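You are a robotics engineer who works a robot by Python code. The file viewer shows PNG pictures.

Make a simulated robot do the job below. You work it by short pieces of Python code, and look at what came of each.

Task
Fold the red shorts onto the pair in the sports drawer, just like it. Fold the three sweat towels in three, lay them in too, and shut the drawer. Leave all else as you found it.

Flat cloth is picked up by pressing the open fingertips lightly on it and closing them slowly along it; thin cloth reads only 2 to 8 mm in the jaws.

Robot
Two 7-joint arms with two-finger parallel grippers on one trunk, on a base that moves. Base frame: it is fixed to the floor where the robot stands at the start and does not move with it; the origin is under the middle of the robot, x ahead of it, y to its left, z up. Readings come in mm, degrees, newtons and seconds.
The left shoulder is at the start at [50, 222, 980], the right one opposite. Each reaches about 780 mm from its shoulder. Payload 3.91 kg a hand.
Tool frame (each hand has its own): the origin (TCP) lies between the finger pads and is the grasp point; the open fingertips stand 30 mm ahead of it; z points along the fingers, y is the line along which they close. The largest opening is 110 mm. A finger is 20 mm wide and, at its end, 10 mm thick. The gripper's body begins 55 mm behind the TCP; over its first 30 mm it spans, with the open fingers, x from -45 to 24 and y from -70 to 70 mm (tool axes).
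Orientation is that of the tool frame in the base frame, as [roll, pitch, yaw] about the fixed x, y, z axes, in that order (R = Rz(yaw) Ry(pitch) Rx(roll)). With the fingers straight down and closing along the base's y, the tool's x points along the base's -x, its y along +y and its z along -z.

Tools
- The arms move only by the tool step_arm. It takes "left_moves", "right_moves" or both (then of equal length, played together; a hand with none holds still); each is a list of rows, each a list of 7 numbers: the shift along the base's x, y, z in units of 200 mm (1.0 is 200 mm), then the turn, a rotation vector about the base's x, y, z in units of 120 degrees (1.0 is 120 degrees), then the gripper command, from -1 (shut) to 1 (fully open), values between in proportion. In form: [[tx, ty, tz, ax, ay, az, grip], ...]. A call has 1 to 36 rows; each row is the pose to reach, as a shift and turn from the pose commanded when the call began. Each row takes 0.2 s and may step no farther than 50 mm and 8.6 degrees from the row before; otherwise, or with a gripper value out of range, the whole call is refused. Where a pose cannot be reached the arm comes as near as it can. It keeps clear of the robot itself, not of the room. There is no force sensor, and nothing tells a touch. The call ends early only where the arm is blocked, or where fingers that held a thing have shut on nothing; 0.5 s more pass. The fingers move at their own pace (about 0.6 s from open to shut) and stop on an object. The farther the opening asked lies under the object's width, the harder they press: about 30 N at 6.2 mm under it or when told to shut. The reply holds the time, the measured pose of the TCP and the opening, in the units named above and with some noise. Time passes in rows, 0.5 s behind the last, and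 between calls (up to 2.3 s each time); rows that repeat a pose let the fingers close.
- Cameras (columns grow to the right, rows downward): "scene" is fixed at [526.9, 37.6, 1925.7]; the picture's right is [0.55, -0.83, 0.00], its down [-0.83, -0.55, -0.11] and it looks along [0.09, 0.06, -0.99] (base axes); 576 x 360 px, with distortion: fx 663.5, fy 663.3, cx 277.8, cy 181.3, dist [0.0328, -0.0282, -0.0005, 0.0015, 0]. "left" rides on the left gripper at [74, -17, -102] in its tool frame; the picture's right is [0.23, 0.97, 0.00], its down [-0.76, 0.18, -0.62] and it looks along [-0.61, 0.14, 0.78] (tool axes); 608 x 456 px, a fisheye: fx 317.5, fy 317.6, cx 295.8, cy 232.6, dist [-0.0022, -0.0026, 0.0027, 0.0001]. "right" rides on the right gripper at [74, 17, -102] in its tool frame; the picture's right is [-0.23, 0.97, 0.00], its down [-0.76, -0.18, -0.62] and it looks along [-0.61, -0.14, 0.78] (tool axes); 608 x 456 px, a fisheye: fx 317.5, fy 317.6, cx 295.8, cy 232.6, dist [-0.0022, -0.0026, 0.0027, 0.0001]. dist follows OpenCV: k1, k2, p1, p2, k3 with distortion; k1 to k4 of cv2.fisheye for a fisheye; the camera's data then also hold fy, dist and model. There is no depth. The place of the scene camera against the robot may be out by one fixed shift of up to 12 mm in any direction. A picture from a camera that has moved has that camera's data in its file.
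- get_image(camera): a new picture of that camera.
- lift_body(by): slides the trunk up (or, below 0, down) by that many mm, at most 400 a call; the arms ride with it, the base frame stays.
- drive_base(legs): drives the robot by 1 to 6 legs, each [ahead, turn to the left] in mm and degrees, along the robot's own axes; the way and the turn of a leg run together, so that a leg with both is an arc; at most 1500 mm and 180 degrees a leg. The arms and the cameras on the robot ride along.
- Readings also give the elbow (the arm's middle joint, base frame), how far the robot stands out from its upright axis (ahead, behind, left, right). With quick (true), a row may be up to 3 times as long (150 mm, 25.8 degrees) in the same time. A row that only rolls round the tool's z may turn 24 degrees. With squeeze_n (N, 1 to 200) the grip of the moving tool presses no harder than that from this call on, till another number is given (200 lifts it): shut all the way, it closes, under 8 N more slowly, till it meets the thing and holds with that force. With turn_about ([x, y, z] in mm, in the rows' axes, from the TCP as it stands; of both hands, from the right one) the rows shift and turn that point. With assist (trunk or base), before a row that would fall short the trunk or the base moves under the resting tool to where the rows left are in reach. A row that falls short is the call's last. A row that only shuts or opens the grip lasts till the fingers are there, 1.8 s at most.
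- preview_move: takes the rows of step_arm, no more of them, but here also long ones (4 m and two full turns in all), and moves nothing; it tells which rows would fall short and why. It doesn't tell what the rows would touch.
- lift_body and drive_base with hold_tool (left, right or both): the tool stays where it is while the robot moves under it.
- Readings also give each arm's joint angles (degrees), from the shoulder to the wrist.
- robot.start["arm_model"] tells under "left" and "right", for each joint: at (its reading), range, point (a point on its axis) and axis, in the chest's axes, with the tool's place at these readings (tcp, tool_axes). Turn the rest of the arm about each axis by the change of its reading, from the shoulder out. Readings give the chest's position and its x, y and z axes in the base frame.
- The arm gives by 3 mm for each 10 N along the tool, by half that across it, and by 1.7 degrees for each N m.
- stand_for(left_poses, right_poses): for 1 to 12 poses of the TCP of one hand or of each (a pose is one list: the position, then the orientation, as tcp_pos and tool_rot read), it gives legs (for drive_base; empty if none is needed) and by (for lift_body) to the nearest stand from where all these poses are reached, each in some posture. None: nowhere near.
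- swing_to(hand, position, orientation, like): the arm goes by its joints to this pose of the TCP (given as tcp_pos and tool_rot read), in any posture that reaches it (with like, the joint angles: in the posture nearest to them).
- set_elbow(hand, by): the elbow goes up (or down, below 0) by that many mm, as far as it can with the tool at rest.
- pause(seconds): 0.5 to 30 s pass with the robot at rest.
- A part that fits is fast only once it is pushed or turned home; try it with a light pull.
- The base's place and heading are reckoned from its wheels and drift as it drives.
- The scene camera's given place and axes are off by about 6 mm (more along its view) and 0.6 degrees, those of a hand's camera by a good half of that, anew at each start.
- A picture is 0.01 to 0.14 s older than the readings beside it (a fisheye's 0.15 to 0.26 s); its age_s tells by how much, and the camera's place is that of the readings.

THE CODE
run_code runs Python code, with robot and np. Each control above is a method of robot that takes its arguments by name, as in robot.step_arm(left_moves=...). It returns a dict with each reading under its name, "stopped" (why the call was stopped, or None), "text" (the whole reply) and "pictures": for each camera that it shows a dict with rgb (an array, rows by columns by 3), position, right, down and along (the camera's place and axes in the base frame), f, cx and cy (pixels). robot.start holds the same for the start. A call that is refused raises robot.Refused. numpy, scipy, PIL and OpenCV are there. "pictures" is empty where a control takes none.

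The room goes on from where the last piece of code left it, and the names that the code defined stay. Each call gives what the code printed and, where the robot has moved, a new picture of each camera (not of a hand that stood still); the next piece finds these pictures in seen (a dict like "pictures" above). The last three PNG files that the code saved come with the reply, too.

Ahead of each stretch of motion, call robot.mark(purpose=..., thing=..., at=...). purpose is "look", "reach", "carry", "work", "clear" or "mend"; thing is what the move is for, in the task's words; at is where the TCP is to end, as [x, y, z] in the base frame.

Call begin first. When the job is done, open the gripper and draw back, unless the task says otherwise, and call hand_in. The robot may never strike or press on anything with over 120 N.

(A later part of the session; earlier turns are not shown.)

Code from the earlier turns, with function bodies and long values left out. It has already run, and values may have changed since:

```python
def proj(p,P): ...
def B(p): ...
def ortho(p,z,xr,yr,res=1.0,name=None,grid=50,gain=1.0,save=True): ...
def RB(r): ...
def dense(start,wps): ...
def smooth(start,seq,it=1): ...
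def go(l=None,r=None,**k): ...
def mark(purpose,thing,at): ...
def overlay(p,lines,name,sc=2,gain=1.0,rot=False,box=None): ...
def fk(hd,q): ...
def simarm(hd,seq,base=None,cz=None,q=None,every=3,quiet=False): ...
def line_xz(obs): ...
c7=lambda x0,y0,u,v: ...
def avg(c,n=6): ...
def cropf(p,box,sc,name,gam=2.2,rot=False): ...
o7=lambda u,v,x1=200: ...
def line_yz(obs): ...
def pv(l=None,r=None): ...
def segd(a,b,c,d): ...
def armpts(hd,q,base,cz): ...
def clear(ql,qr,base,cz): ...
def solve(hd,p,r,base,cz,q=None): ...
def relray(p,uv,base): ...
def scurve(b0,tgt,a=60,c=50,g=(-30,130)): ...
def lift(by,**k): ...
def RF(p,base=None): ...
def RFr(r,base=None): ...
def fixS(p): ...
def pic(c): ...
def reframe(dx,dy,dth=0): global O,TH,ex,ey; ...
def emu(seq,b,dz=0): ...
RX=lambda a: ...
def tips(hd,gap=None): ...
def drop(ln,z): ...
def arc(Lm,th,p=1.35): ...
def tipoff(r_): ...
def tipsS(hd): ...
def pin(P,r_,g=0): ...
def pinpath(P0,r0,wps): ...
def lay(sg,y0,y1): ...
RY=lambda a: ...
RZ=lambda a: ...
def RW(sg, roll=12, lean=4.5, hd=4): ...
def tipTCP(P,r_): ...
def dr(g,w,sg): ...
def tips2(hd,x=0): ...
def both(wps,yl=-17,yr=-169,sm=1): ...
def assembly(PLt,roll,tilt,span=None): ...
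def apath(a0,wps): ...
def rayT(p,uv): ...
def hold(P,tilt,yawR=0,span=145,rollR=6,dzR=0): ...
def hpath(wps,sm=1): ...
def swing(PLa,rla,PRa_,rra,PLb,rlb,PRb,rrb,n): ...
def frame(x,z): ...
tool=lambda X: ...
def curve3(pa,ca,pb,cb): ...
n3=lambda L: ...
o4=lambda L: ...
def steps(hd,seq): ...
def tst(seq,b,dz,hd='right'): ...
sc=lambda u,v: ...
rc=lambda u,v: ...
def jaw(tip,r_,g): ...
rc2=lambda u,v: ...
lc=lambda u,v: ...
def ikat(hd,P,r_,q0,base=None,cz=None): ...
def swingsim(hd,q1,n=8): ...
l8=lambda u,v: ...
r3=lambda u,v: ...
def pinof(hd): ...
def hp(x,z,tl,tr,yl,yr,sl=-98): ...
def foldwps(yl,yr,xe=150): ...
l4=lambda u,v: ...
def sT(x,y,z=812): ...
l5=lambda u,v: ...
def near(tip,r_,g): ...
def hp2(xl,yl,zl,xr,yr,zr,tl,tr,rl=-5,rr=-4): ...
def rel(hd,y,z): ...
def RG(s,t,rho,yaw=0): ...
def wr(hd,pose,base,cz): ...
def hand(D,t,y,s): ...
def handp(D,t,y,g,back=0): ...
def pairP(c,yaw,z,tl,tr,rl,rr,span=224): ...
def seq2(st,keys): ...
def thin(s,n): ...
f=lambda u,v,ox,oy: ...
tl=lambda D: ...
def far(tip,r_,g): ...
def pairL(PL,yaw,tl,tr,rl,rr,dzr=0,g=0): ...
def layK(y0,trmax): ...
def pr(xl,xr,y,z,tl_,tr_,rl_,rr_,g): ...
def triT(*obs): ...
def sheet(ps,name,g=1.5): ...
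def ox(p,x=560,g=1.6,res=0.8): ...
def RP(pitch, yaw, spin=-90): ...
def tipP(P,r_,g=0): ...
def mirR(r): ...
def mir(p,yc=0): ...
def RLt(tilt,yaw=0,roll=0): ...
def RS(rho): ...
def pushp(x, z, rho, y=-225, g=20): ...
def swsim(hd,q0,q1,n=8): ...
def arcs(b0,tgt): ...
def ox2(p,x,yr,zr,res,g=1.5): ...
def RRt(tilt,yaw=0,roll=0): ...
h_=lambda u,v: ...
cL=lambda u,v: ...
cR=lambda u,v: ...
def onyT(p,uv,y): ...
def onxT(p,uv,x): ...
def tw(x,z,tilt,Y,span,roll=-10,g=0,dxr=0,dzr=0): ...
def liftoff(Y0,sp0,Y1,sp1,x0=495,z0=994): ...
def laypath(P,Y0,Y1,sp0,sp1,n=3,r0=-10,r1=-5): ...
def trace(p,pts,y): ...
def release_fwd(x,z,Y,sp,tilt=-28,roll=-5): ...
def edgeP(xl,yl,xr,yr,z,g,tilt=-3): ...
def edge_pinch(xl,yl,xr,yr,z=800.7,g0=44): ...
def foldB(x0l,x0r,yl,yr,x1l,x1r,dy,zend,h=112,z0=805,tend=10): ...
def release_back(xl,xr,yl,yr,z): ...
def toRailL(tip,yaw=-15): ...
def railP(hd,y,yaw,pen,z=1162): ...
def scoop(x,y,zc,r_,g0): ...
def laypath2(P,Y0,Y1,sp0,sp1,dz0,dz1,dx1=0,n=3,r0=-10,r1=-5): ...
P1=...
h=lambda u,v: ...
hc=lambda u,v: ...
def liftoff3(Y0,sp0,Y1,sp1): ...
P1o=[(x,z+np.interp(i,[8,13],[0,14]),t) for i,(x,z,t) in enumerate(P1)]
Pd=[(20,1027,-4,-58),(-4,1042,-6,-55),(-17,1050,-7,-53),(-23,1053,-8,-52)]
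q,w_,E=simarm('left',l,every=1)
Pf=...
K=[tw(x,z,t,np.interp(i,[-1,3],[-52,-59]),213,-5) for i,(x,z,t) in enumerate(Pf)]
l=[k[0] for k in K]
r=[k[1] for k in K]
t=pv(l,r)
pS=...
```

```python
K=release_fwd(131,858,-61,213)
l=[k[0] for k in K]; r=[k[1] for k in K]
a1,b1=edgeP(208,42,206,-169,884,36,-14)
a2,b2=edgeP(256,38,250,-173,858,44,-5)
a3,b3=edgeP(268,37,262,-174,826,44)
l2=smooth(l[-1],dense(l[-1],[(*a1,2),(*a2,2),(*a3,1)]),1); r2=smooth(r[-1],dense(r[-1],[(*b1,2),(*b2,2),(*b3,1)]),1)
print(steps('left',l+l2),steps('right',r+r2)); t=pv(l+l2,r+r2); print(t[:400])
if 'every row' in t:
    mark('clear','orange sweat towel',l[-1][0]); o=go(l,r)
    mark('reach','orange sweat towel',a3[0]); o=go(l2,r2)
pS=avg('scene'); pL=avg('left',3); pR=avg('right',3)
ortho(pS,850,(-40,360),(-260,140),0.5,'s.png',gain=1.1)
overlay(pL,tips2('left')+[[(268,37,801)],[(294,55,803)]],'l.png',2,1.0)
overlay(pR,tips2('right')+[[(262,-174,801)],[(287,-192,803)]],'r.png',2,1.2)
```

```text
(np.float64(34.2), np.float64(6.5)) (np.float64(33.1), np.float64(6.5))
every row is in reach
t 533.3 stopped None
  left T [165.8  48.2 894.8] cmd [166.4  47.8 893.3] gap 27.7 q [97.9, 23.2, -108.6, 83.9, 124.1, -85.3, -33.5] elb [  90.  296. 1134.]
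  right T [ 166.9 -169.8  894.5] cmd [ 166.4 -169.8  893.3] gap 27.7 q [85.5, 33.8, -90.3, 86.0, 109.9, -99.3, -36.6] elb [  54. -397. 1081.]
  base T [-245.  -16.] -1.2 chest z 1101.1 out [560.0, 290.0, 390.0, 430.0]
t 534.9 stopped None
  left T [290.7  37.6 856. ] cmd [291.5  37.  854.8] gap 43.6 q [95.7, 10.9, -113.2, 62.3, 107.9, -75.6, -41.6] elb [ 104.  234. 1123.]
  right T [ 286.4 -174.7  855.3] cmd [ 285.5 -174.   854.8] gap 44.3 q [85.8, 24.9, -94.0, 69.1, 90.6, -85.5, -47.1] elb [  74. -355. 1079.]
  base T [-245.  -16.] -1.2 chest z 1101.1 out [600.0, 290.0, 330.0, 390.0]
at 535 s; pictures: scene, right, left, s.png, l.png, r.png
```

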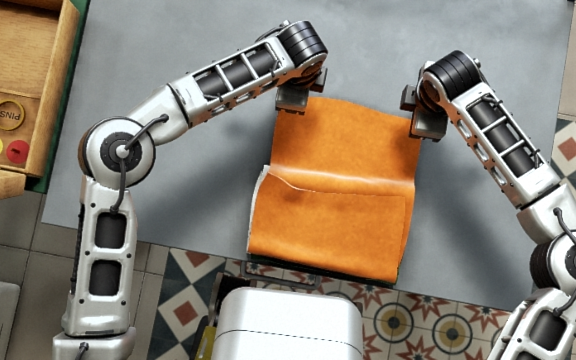

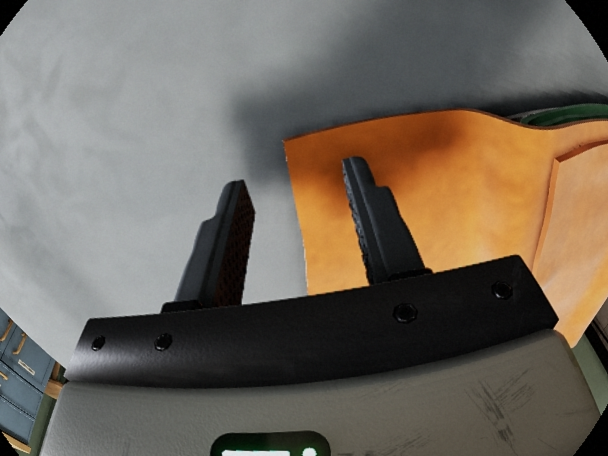

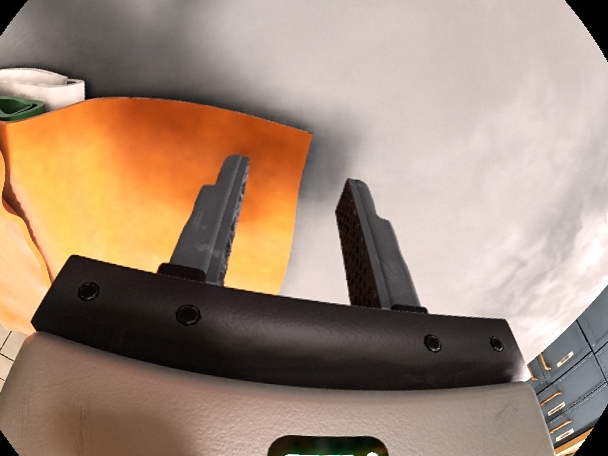

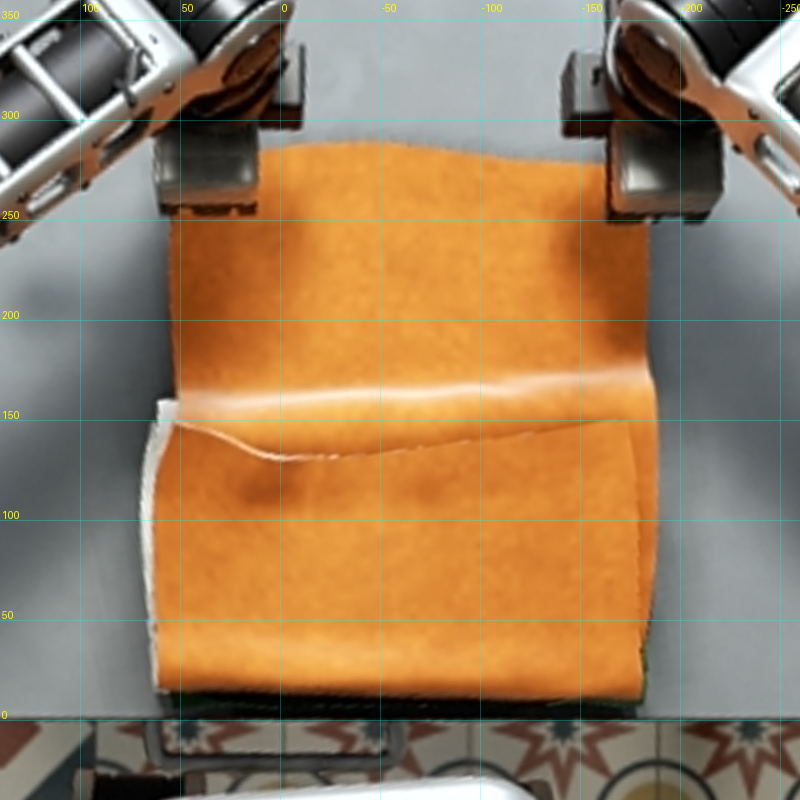

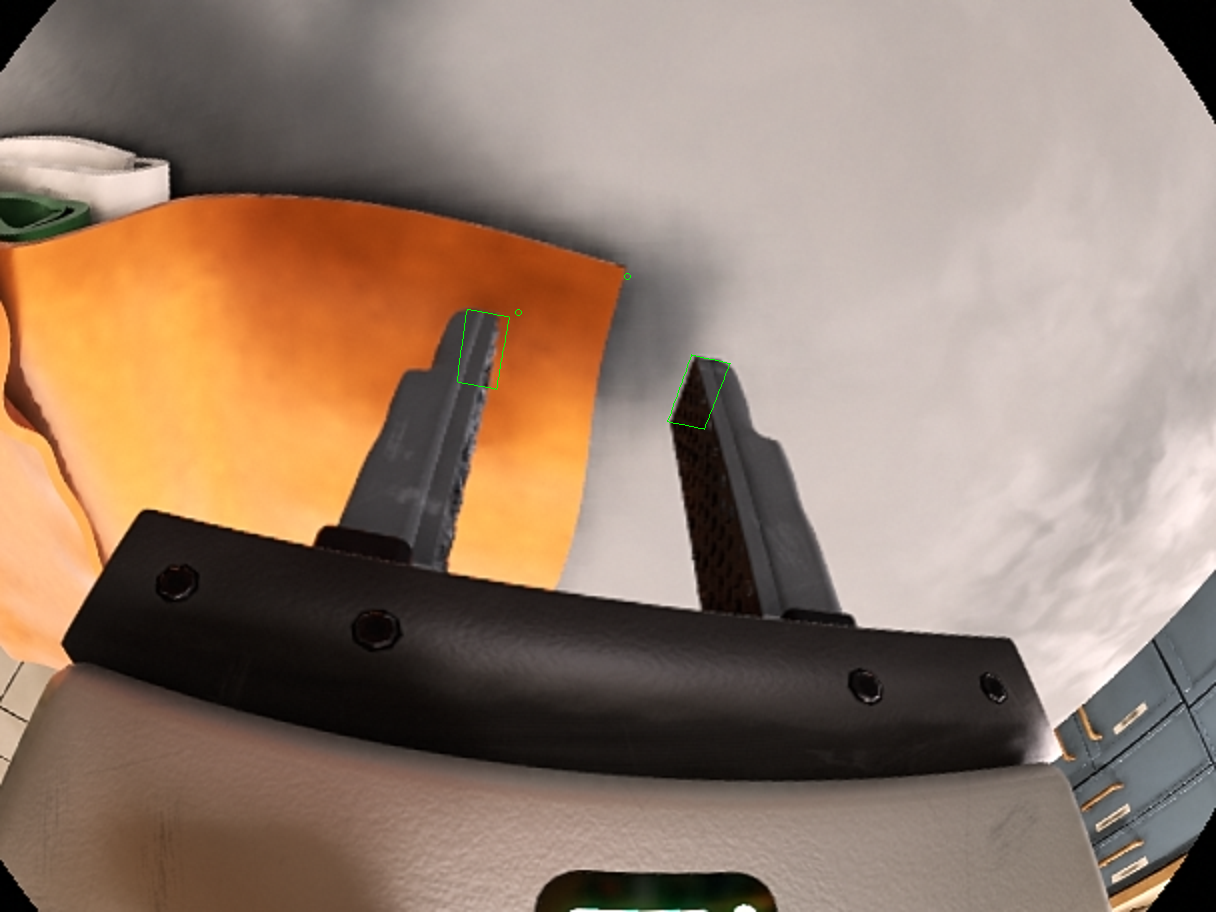

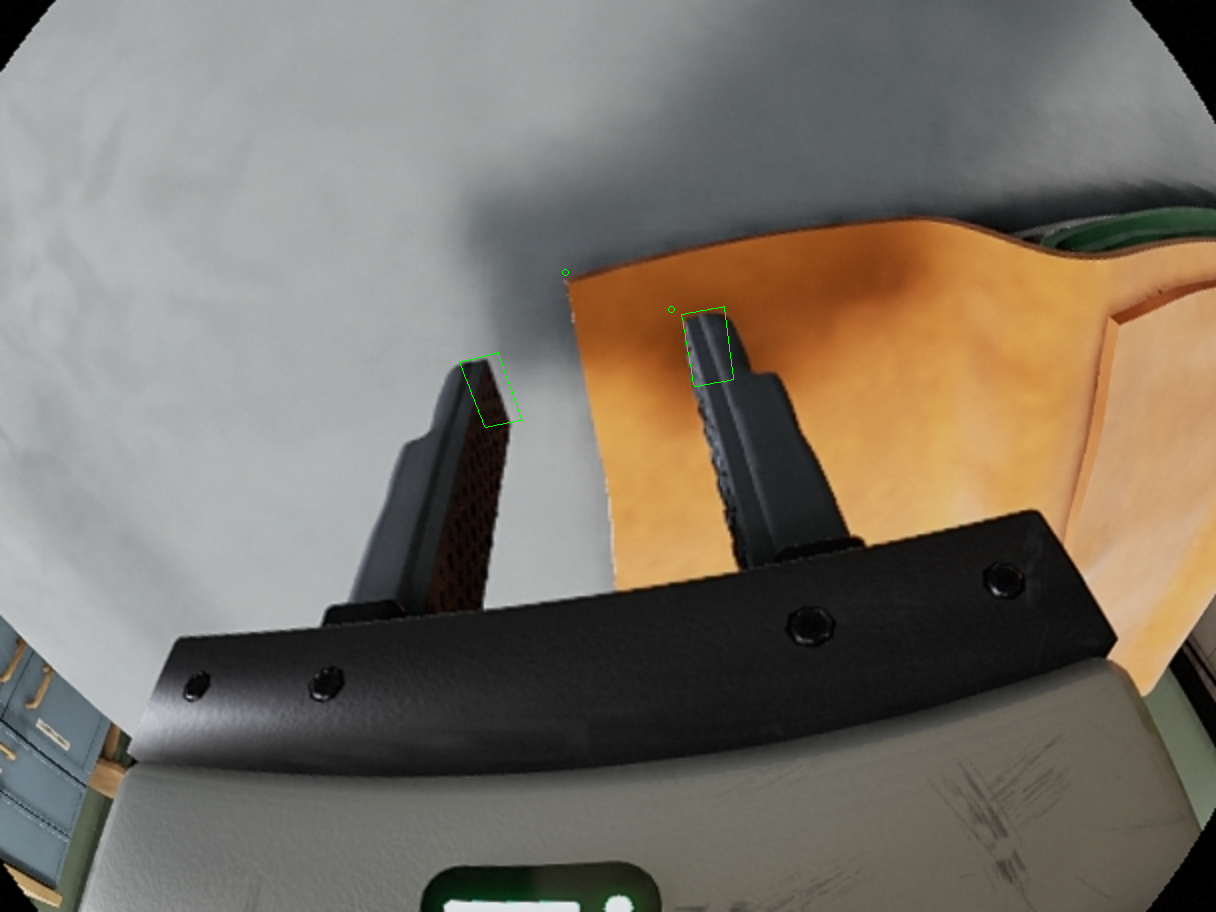

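```python
l,r=edge_pinch(267,38,260,-171)
mark('reach','orange sweat towel',l[-1][0]); o=go(l,r)
pL=avg('left',2); pR=avg('right',2)
cropf(pL,(150,60,450,320),3,'l.png',1.1); cropf(pR,(150,60,450,320),3,'r.png',1.3)
for hd in('left','right'): print(hd,pinof(hd)[0].round(1))
```

```text
t 537.4 stopped None
  left T [271.2  38.1 833.9] cmd [271.6  38.  830.5] gap 4.3 q [94.2, 13.5, -113.6, 69.0, 104.8, -72.0, -37.0] elb [ 104.  248. 1115.]
  right T [ 265.9 -171.2  833.3] cmd [ 264.6 -171.   830.5] gap 4.0 q [84.0, 27.3, -95.7, 75.2, 89.4, -82.3, -43.3] elb [  69. -367. 1071.]
  base T [-245.  -16.] -1.2 chest z 1101.8 out [580.0, 290.0, 350.0, 410.0]
left [270.2  38.  804.5]
right [ 263.2 -171.   804.5]
at 537 s; pictures: scene, right, left, l.png, r.png
```

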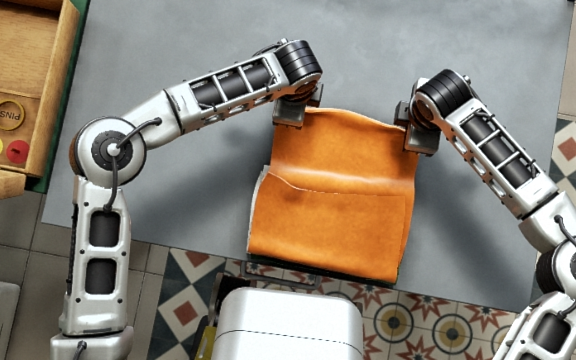

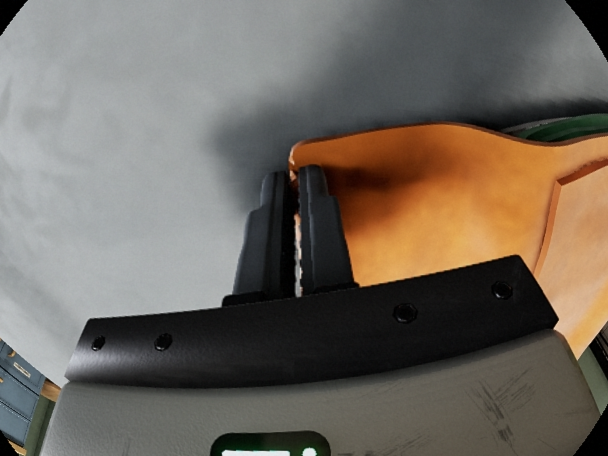

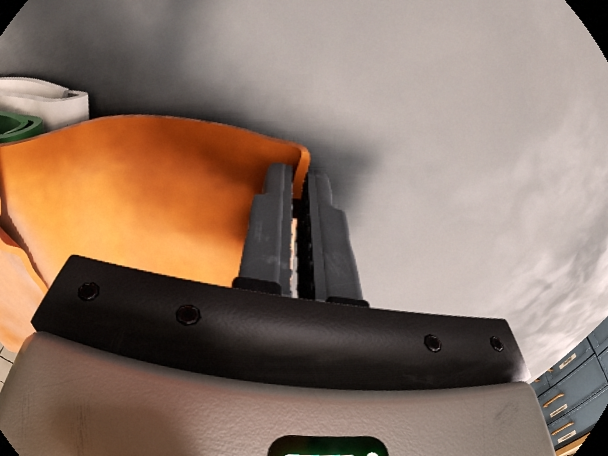

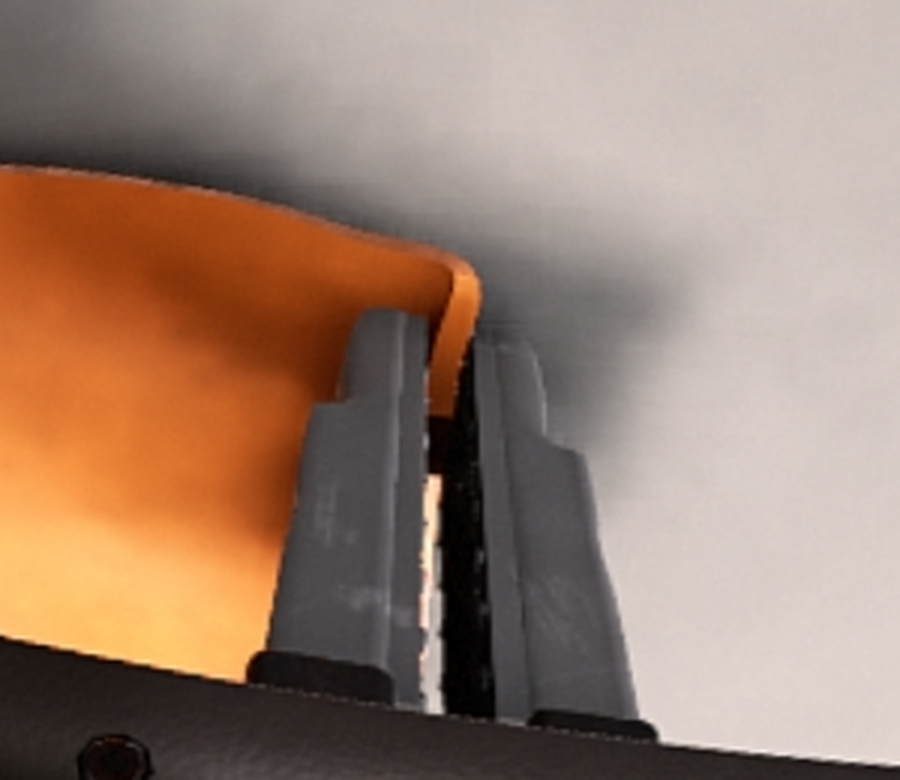

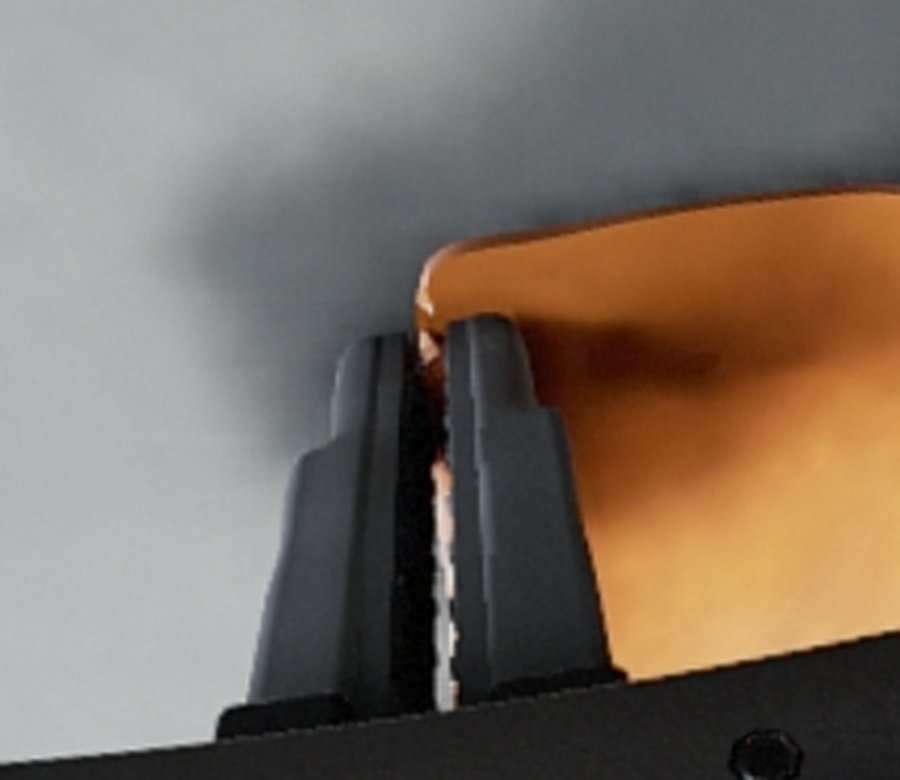

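```python
l,r=foldB(270,263,38,-171,34,37,5,866,h=128,tend=7)
print(steps('left',l),steps('right',r)); t=pv(l,r); print(t[:300])
if 'every row' in t:
    mark('work','orange sweat towel',l[-1][0]); o=go(l,r)
    pS=avg('scene'); pL=avg('left',2); pR=avg('right',2)
    ortho(pS,852,(-40,260),(-260,140),0.5,'s.png',gain=1.0)
```

```text
(np.float64(45.0), np.float64(1.1)) (np.float64(44.0), np.float64(1.1))
every row is in reach
t 539.9 stopped None
  left T [ 29.6  43.6 892.5] cmd [ 30.8  43.  891.8] gap 4.3 q [115.6, 21.9, -117.0, 136.4, 88.4, -64.1, 21.9] elb [  70.  291. 1216.]
  right T [  34.3 -166.6  892.3] cmd [  33.8 -166.   891.8] gap 4.0 q [90.9, 48.2, -96.6, 142.5, 78.9, -86.0, 3.6] elb [   8. -455. 1103.]
  base T [-245.  -16.] -1.2 chest z 1101.9 out [370.0, 290.0, 390.0, 490.0]
at 540 s; pictures: scene, right, left, s.png
```

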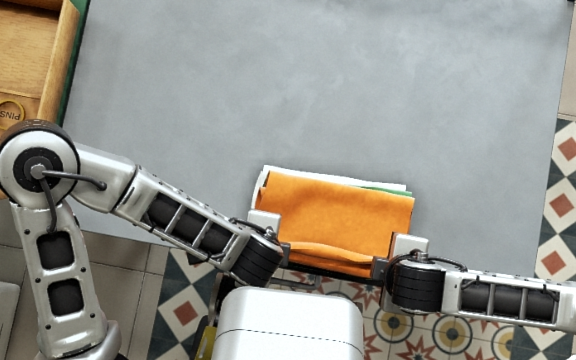

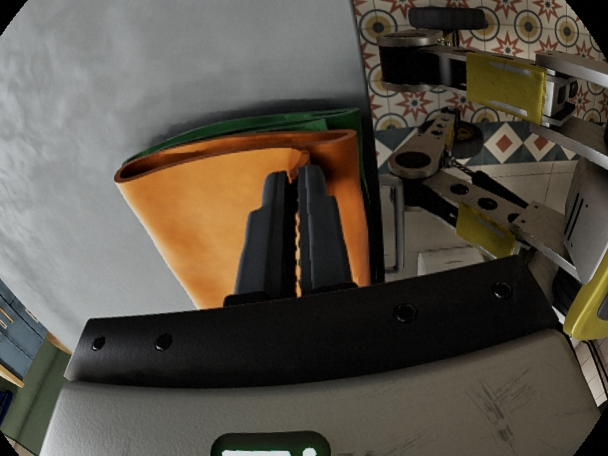

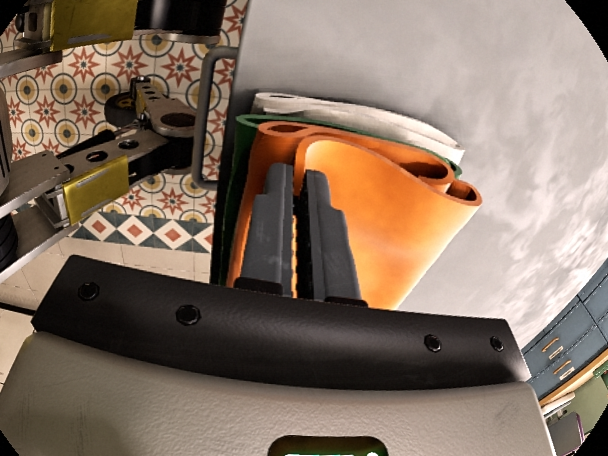

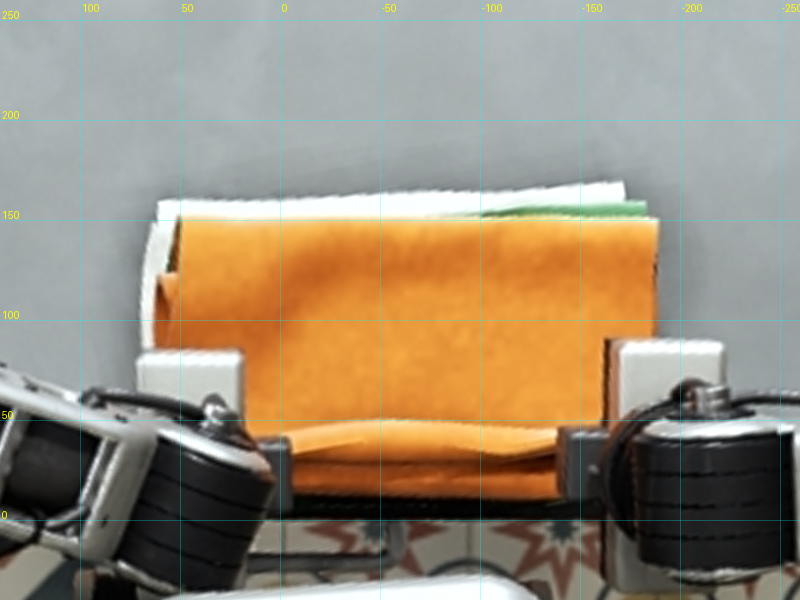

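```python
pL=avg('left',5); pR=avg('right',5)
cropf(pL,(220,70,500,280),4,'l.png',1.3); cropf(pR,(100,90,400,290),4,'r.png',1.5)
cropf(pS,(235,150,435,300),6,'s.png',0.9)
```

```text
at 540 s; pictures: l.png, r.png, s.png
```

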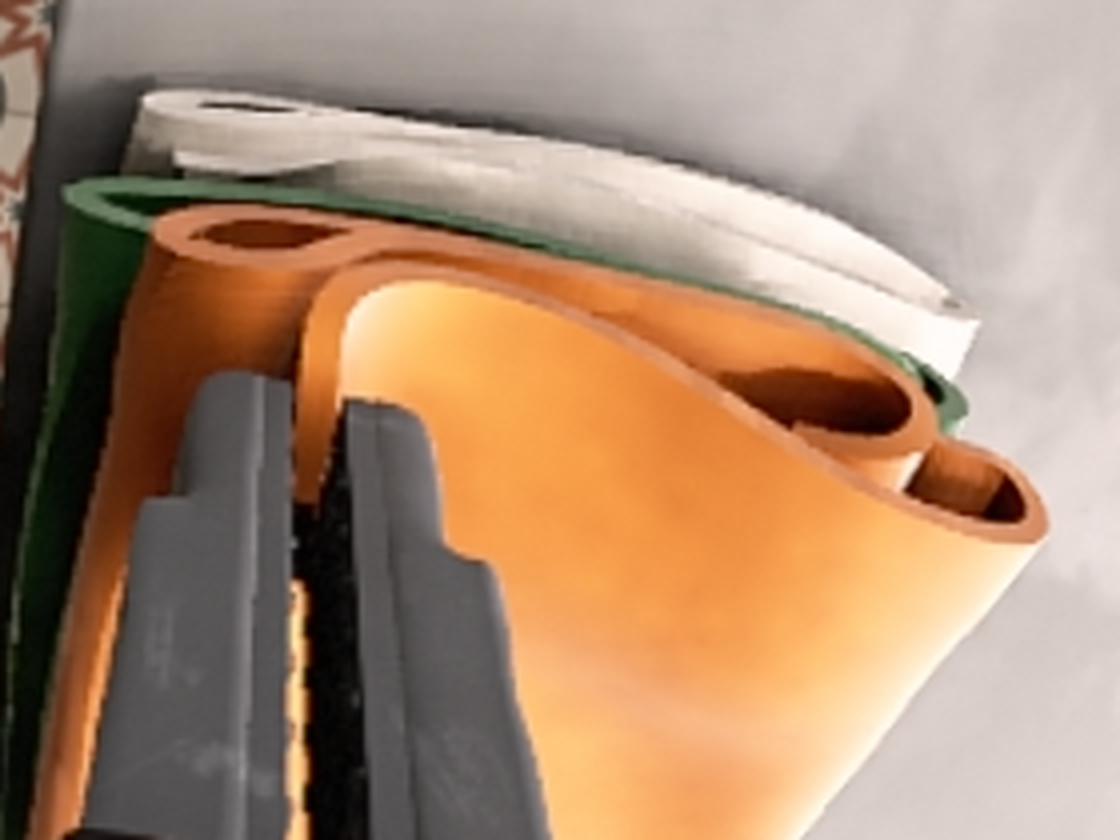

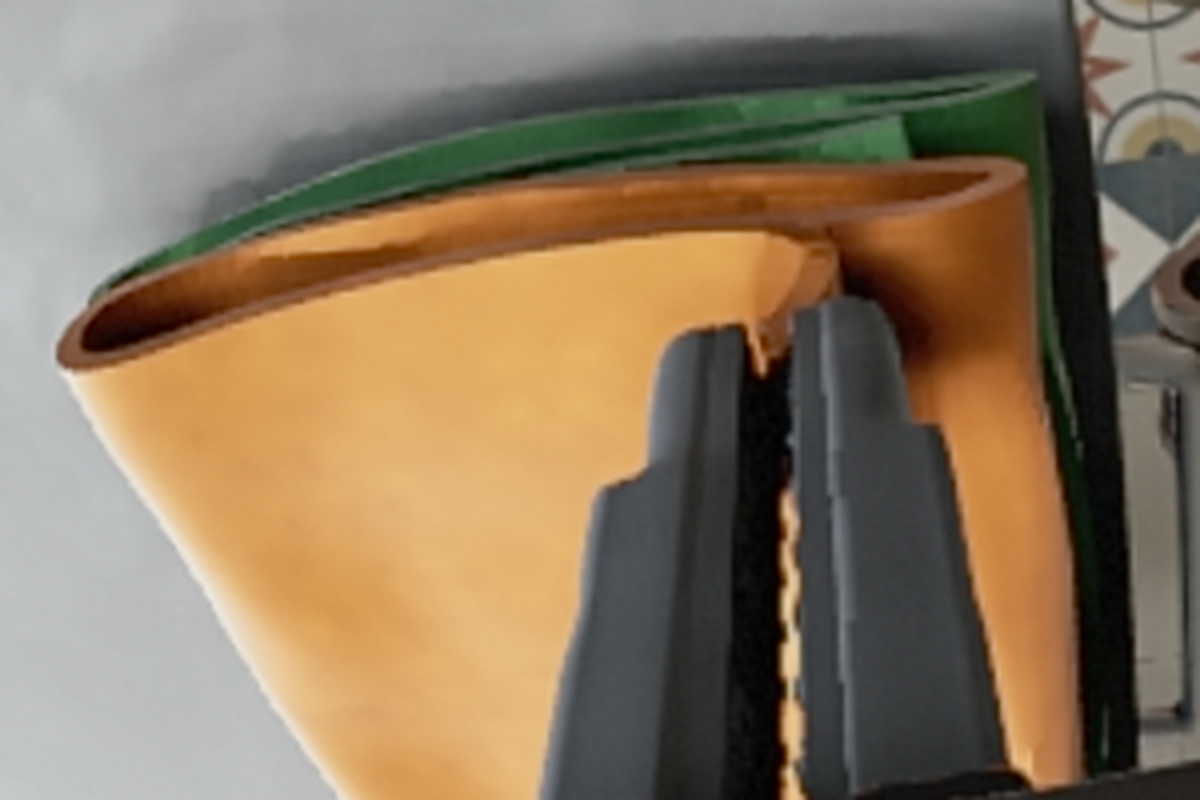

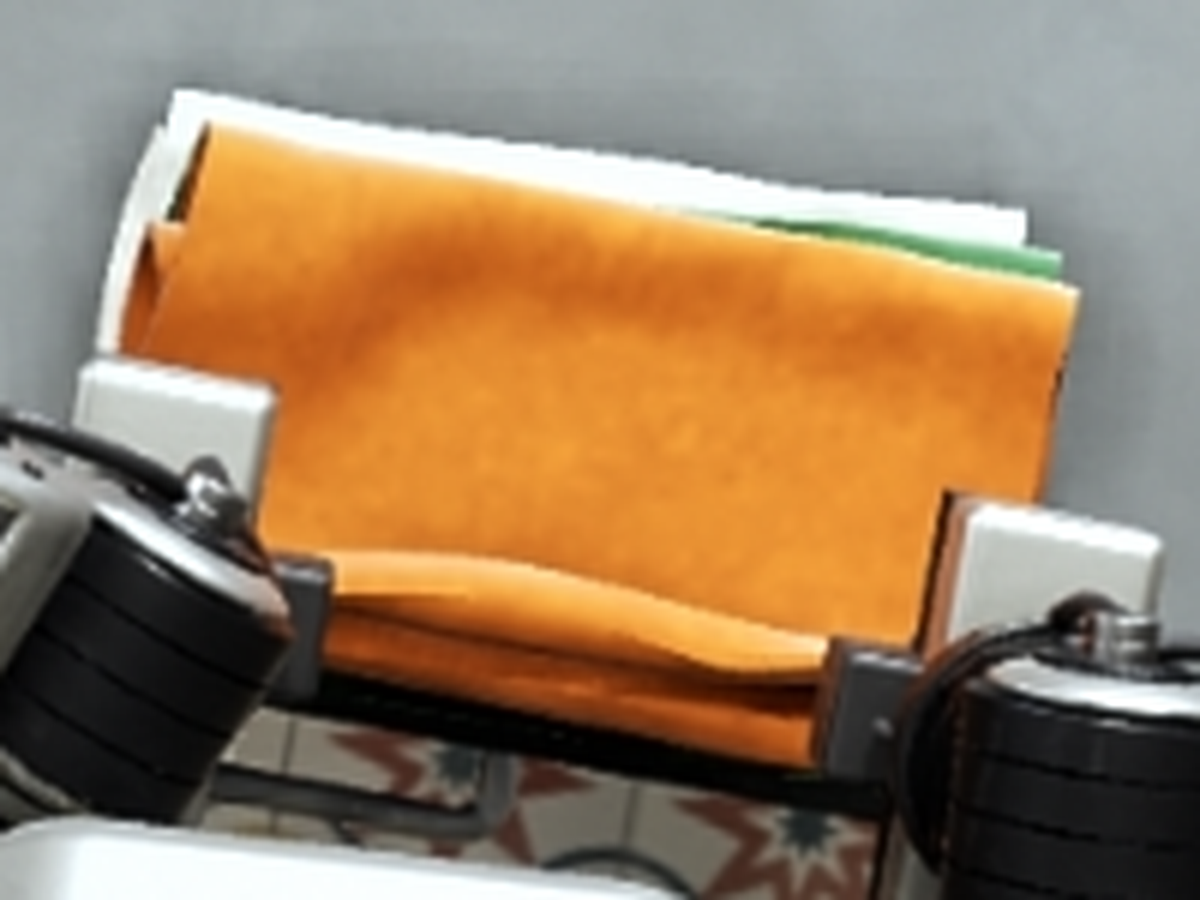

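```python
lf,rf=foldB(270,263,38,-171,34,37,5,866,h=128,tend=7)
l=lf[::-1][1:8]; r=rf[::-1][1:8]
print([ (p[0]+tipoff(p[1])).round(0).tolist() for p in l]); print(steps('left',l))
mark('mend','orange sweat towel',l[-1][0]); o=go(l,r)
pS=avg('scene'); pL=avg('left',3); pR=avg('right',3)
ortho(pS,852,(-40,260),(-260,140),0.5,'s.png',gain=1.0)
cropf(pL,(0,40,340,340),3,'l.png',1.2)
```

```text
[[35.0, 43.0, 877.0], [41.0, 43.0, 892.0], [58.0, 42.0, 912.0], [88.0, 42.0, 931.0], [125.0, 41.0, 940.0], [166.0, 40.0, 935.0], [206.0, 39.0, 916.0]]
(np.float64(44.1), np.float64(1.1))
t 541.9 stopped None
  left T [204.5  40.4 943.4] cmd [205.3  39.4 942.2] gap 4.3 q [111.3, 22.2, -111.7, 94.5, 108.4, -75.9, -22.6] elb [  77.  292. 1197.]
  right T [ 201.8 -169.9  943. ] cmd [ 201.1 -169.6  942.2] gap 4.0 q [95.9, 37.3, -91.8, 99.8, 94.2, -90.7, -29.1] elb [  43. -412. 1126.]
  base T [-245.  -16.] -1.2 chest z 1101.3 out [510.0, 290.0, 380.0, 450.0]
at 542 s; pictures: scene, right, left, s.png, l.png
```

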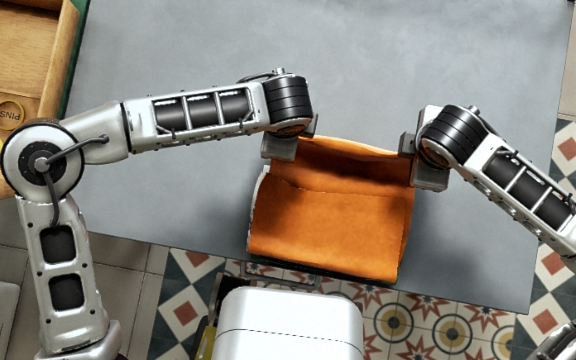

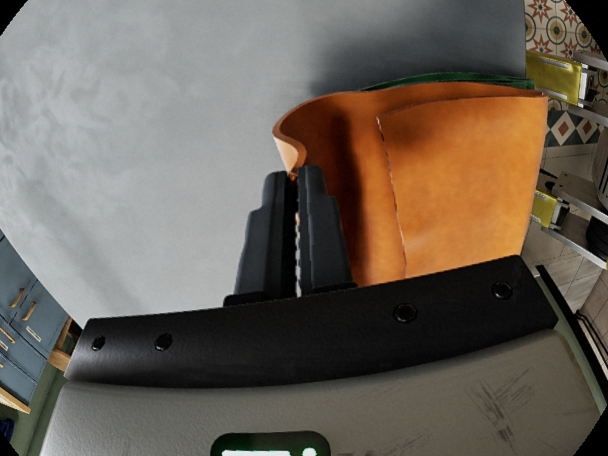

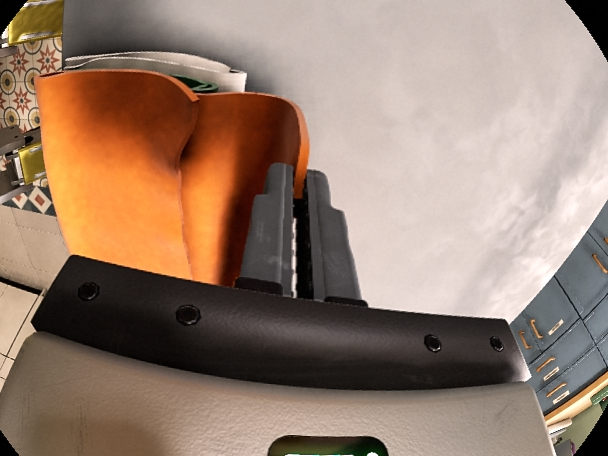

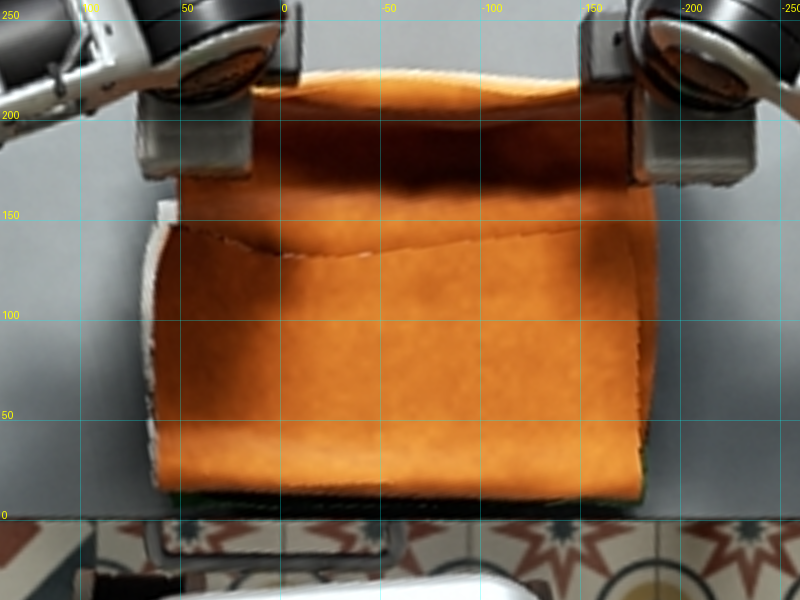

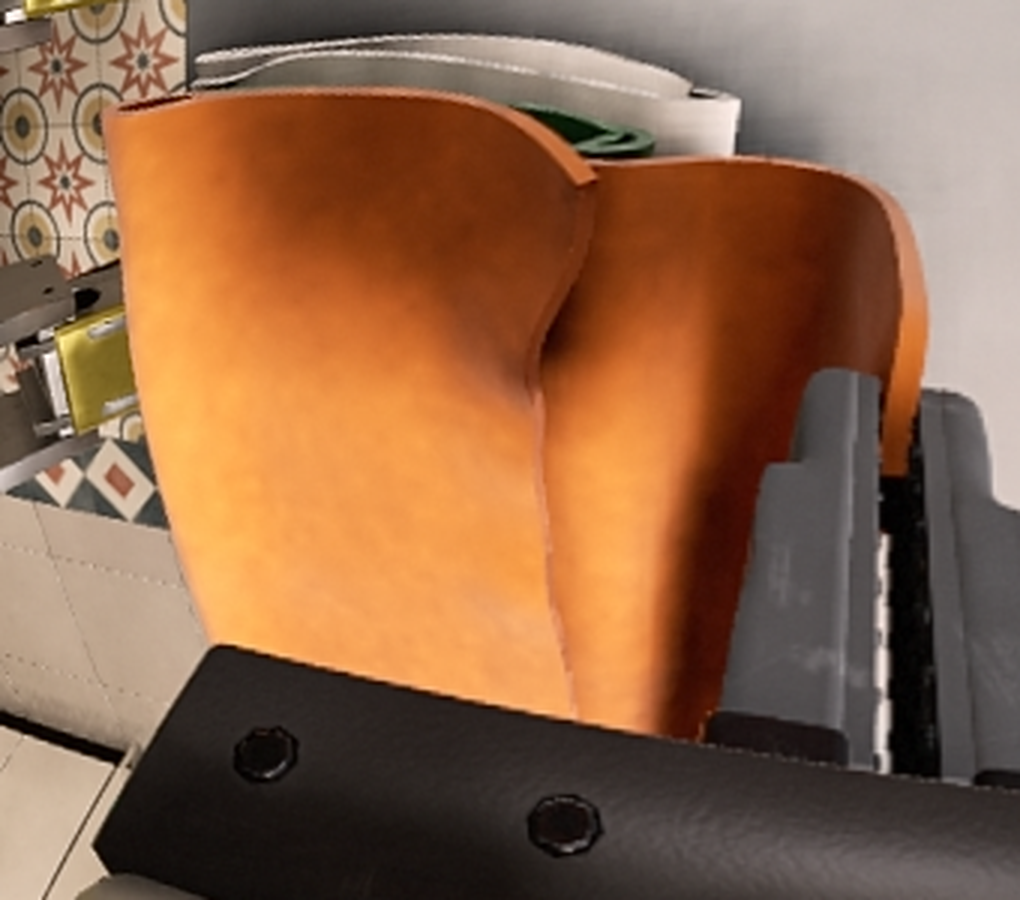

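```python
c3=lambda u,v:((u+.5)/3-.5,40+(v+.5)/3-.5)
uv=proj(pS,B(np.array([[148,54,852.]])))[0]
print(triT((pL,c3(590,182)),(pS,uv)))
for y in(54,58,62): print(y,[onyT(pL,c3(*p),y)[[0,2]].round(0).tolist() for p in [(110,108),(250,92),(400,92),(480,103),(540,132),(592,182)]])
for y in(48,52): print('B',y,[onyT(pL,c3(*p),y)[[0,2]].round(0).tolist() for p in [(600,163),(700,160),(800,165),(880,195),(915,280),(905,400),(893,470)]])
uv=proj(pS,B(np.array([[133,0,852.]])))[0]; print(triT((pL,c3(535,385)),(pS,uv)))
cropf(pL,(120,60,260,200),7,'l.png',1.5); cropf(pS,(240,150,330,220),12,'s.png',1.2)
```

```text
(array([145.,  56., 864.]), [3.1, 3.1])
54 [[-32.0, 807.0], [10.0, 788.0], [60.0, 781.0], [89.0, 787.0], [115.0, 813.0], [140.0, 851.0]]
58 [[-18.0, 823.0], [22.0, 805.0], [68.0, 798.0], [95.0, 805.0], [120.0, 829.0], [143.0, 864.0]]
62 [[-3.0, 839.0], [34.0, 822.0], [77.0, 816.0], [102.0, 822.0], [125.0, 844.0], [146.0, 877.0]]
B 48 [[132.0, 814.0], [155.0, 797.0], [181.0, 783.0], [203.0, 799.0], [210.0, 860.0], [207.0, 915.0], [204.0, 936.0]]
B 52 [[135.0, 828.0], [157.0, 812.0], [181.0, 799.0], [202.0, 814.0], [209.0, 871.0], [205.0, 923.0], [203.0, 943.0]]
(array([131.,   1., 850.]), [2.2, 2.2])
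at 542 s; pictures: l.png, s.png
```

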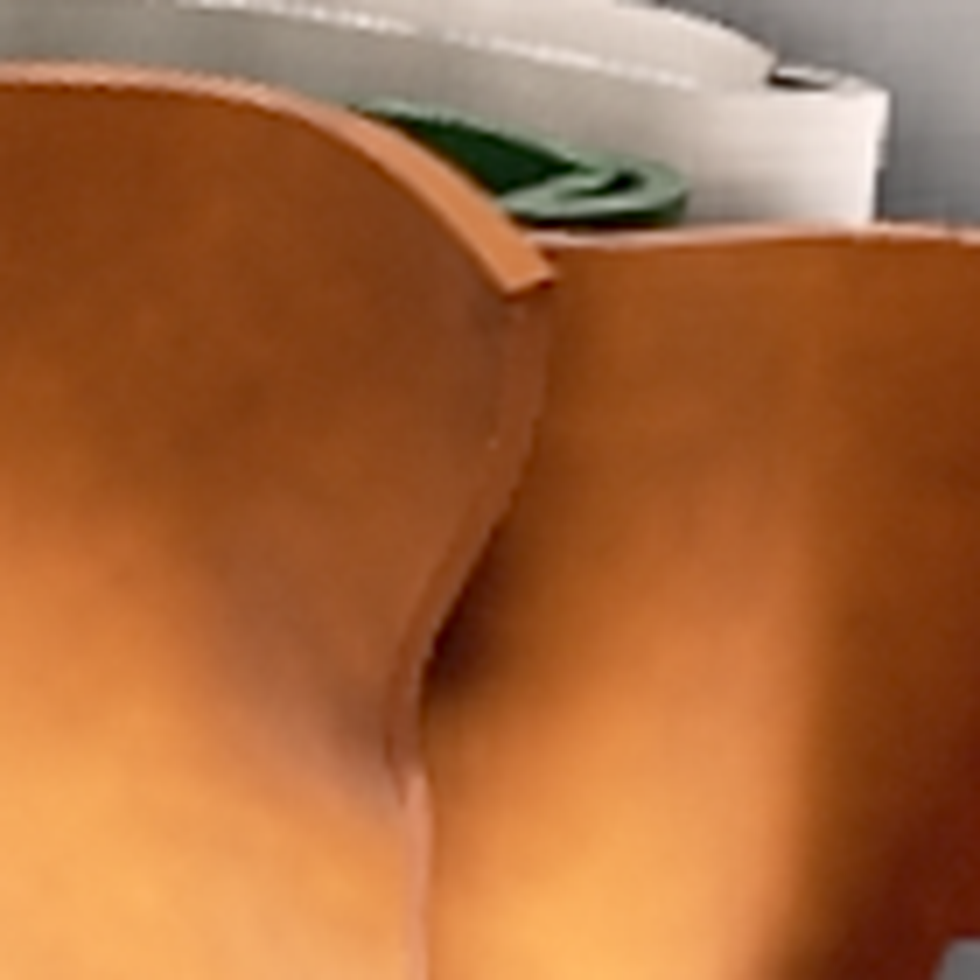

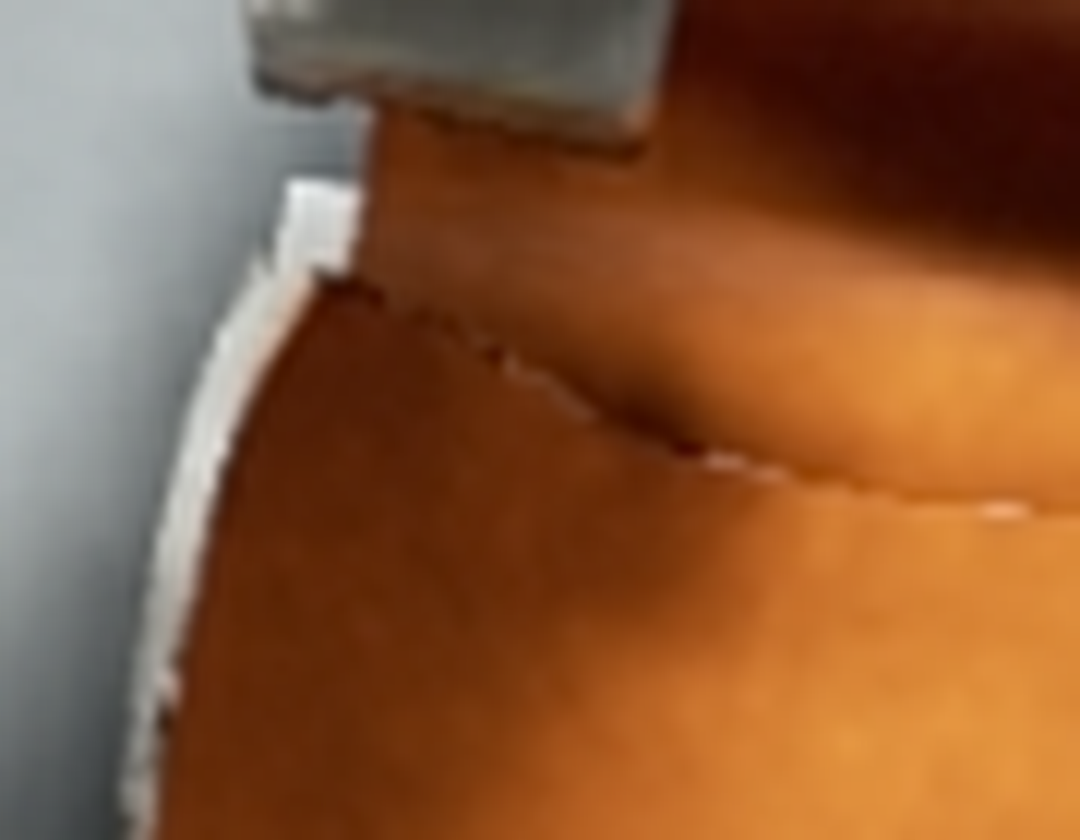

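```python
W=[(175,922,-1),(146,923,0),(125,915,1),(116,896,2),(110,877,3),(94,872,4),(72,870,6),(55,868,7),(46,867,8)]
l=[pin((x,np.interp(i,[-1,3],[39.4,44]),z),RLt(t)) for i,(x,z,t) in enumerate(W)]
r=[pin((x-np.interp(i,[4,8],[3,7]),-169,z),RRt(min(t,7))) for i,(x,z,t) in enumerate(W)]
print(steps('left',l),steps('right',r)); t=pv(l,r); print(t[:300])
if 'every row' in t:
    mark('work','orange sweat towel',l[-1][0]); o=go(l,r)
    pS=avg('scene'); pL=avg('left',3); pR=avg('right',3)
    ortho(pS,852,(-40,260),(-260,140),0.5,'s.png',gain=1.0)
    cropf(pL,(200,70,500,280),4,'l.png',1.3); cropf(pR,(100,90,400,290),4,'r.png',1.5)
```

```text
(np.float64(30.5), np.float64(2.0)) (np.float64(29.5), np.float64(2.0))
every row is in reach
t 544.3 stopped None
  left T [ 41.2  44.7 893.7] cmd [ 42.4  44.  892.7] gap 4.3 q [115.3, 23.3, -116.7, 135.3, 87.8, -64.9, 19.8] elb [  69.  298. 1212.]
  right T [  35.8 -169.7  893.3] cmd [  35.8 -169.   892.8] gap 4.0 q [91.2, 48.9, -96.2, 142.2, 79.8, -86.2, 2.4] elb [   5. -458. 1103.]
  base T [-245.  -16.] -1.2 chest z 1100.5 out [370.0, 290.0, 390.0, 500.0]
at 544 s; pictures: scene, right, left, s.png, l.png, r.png
```

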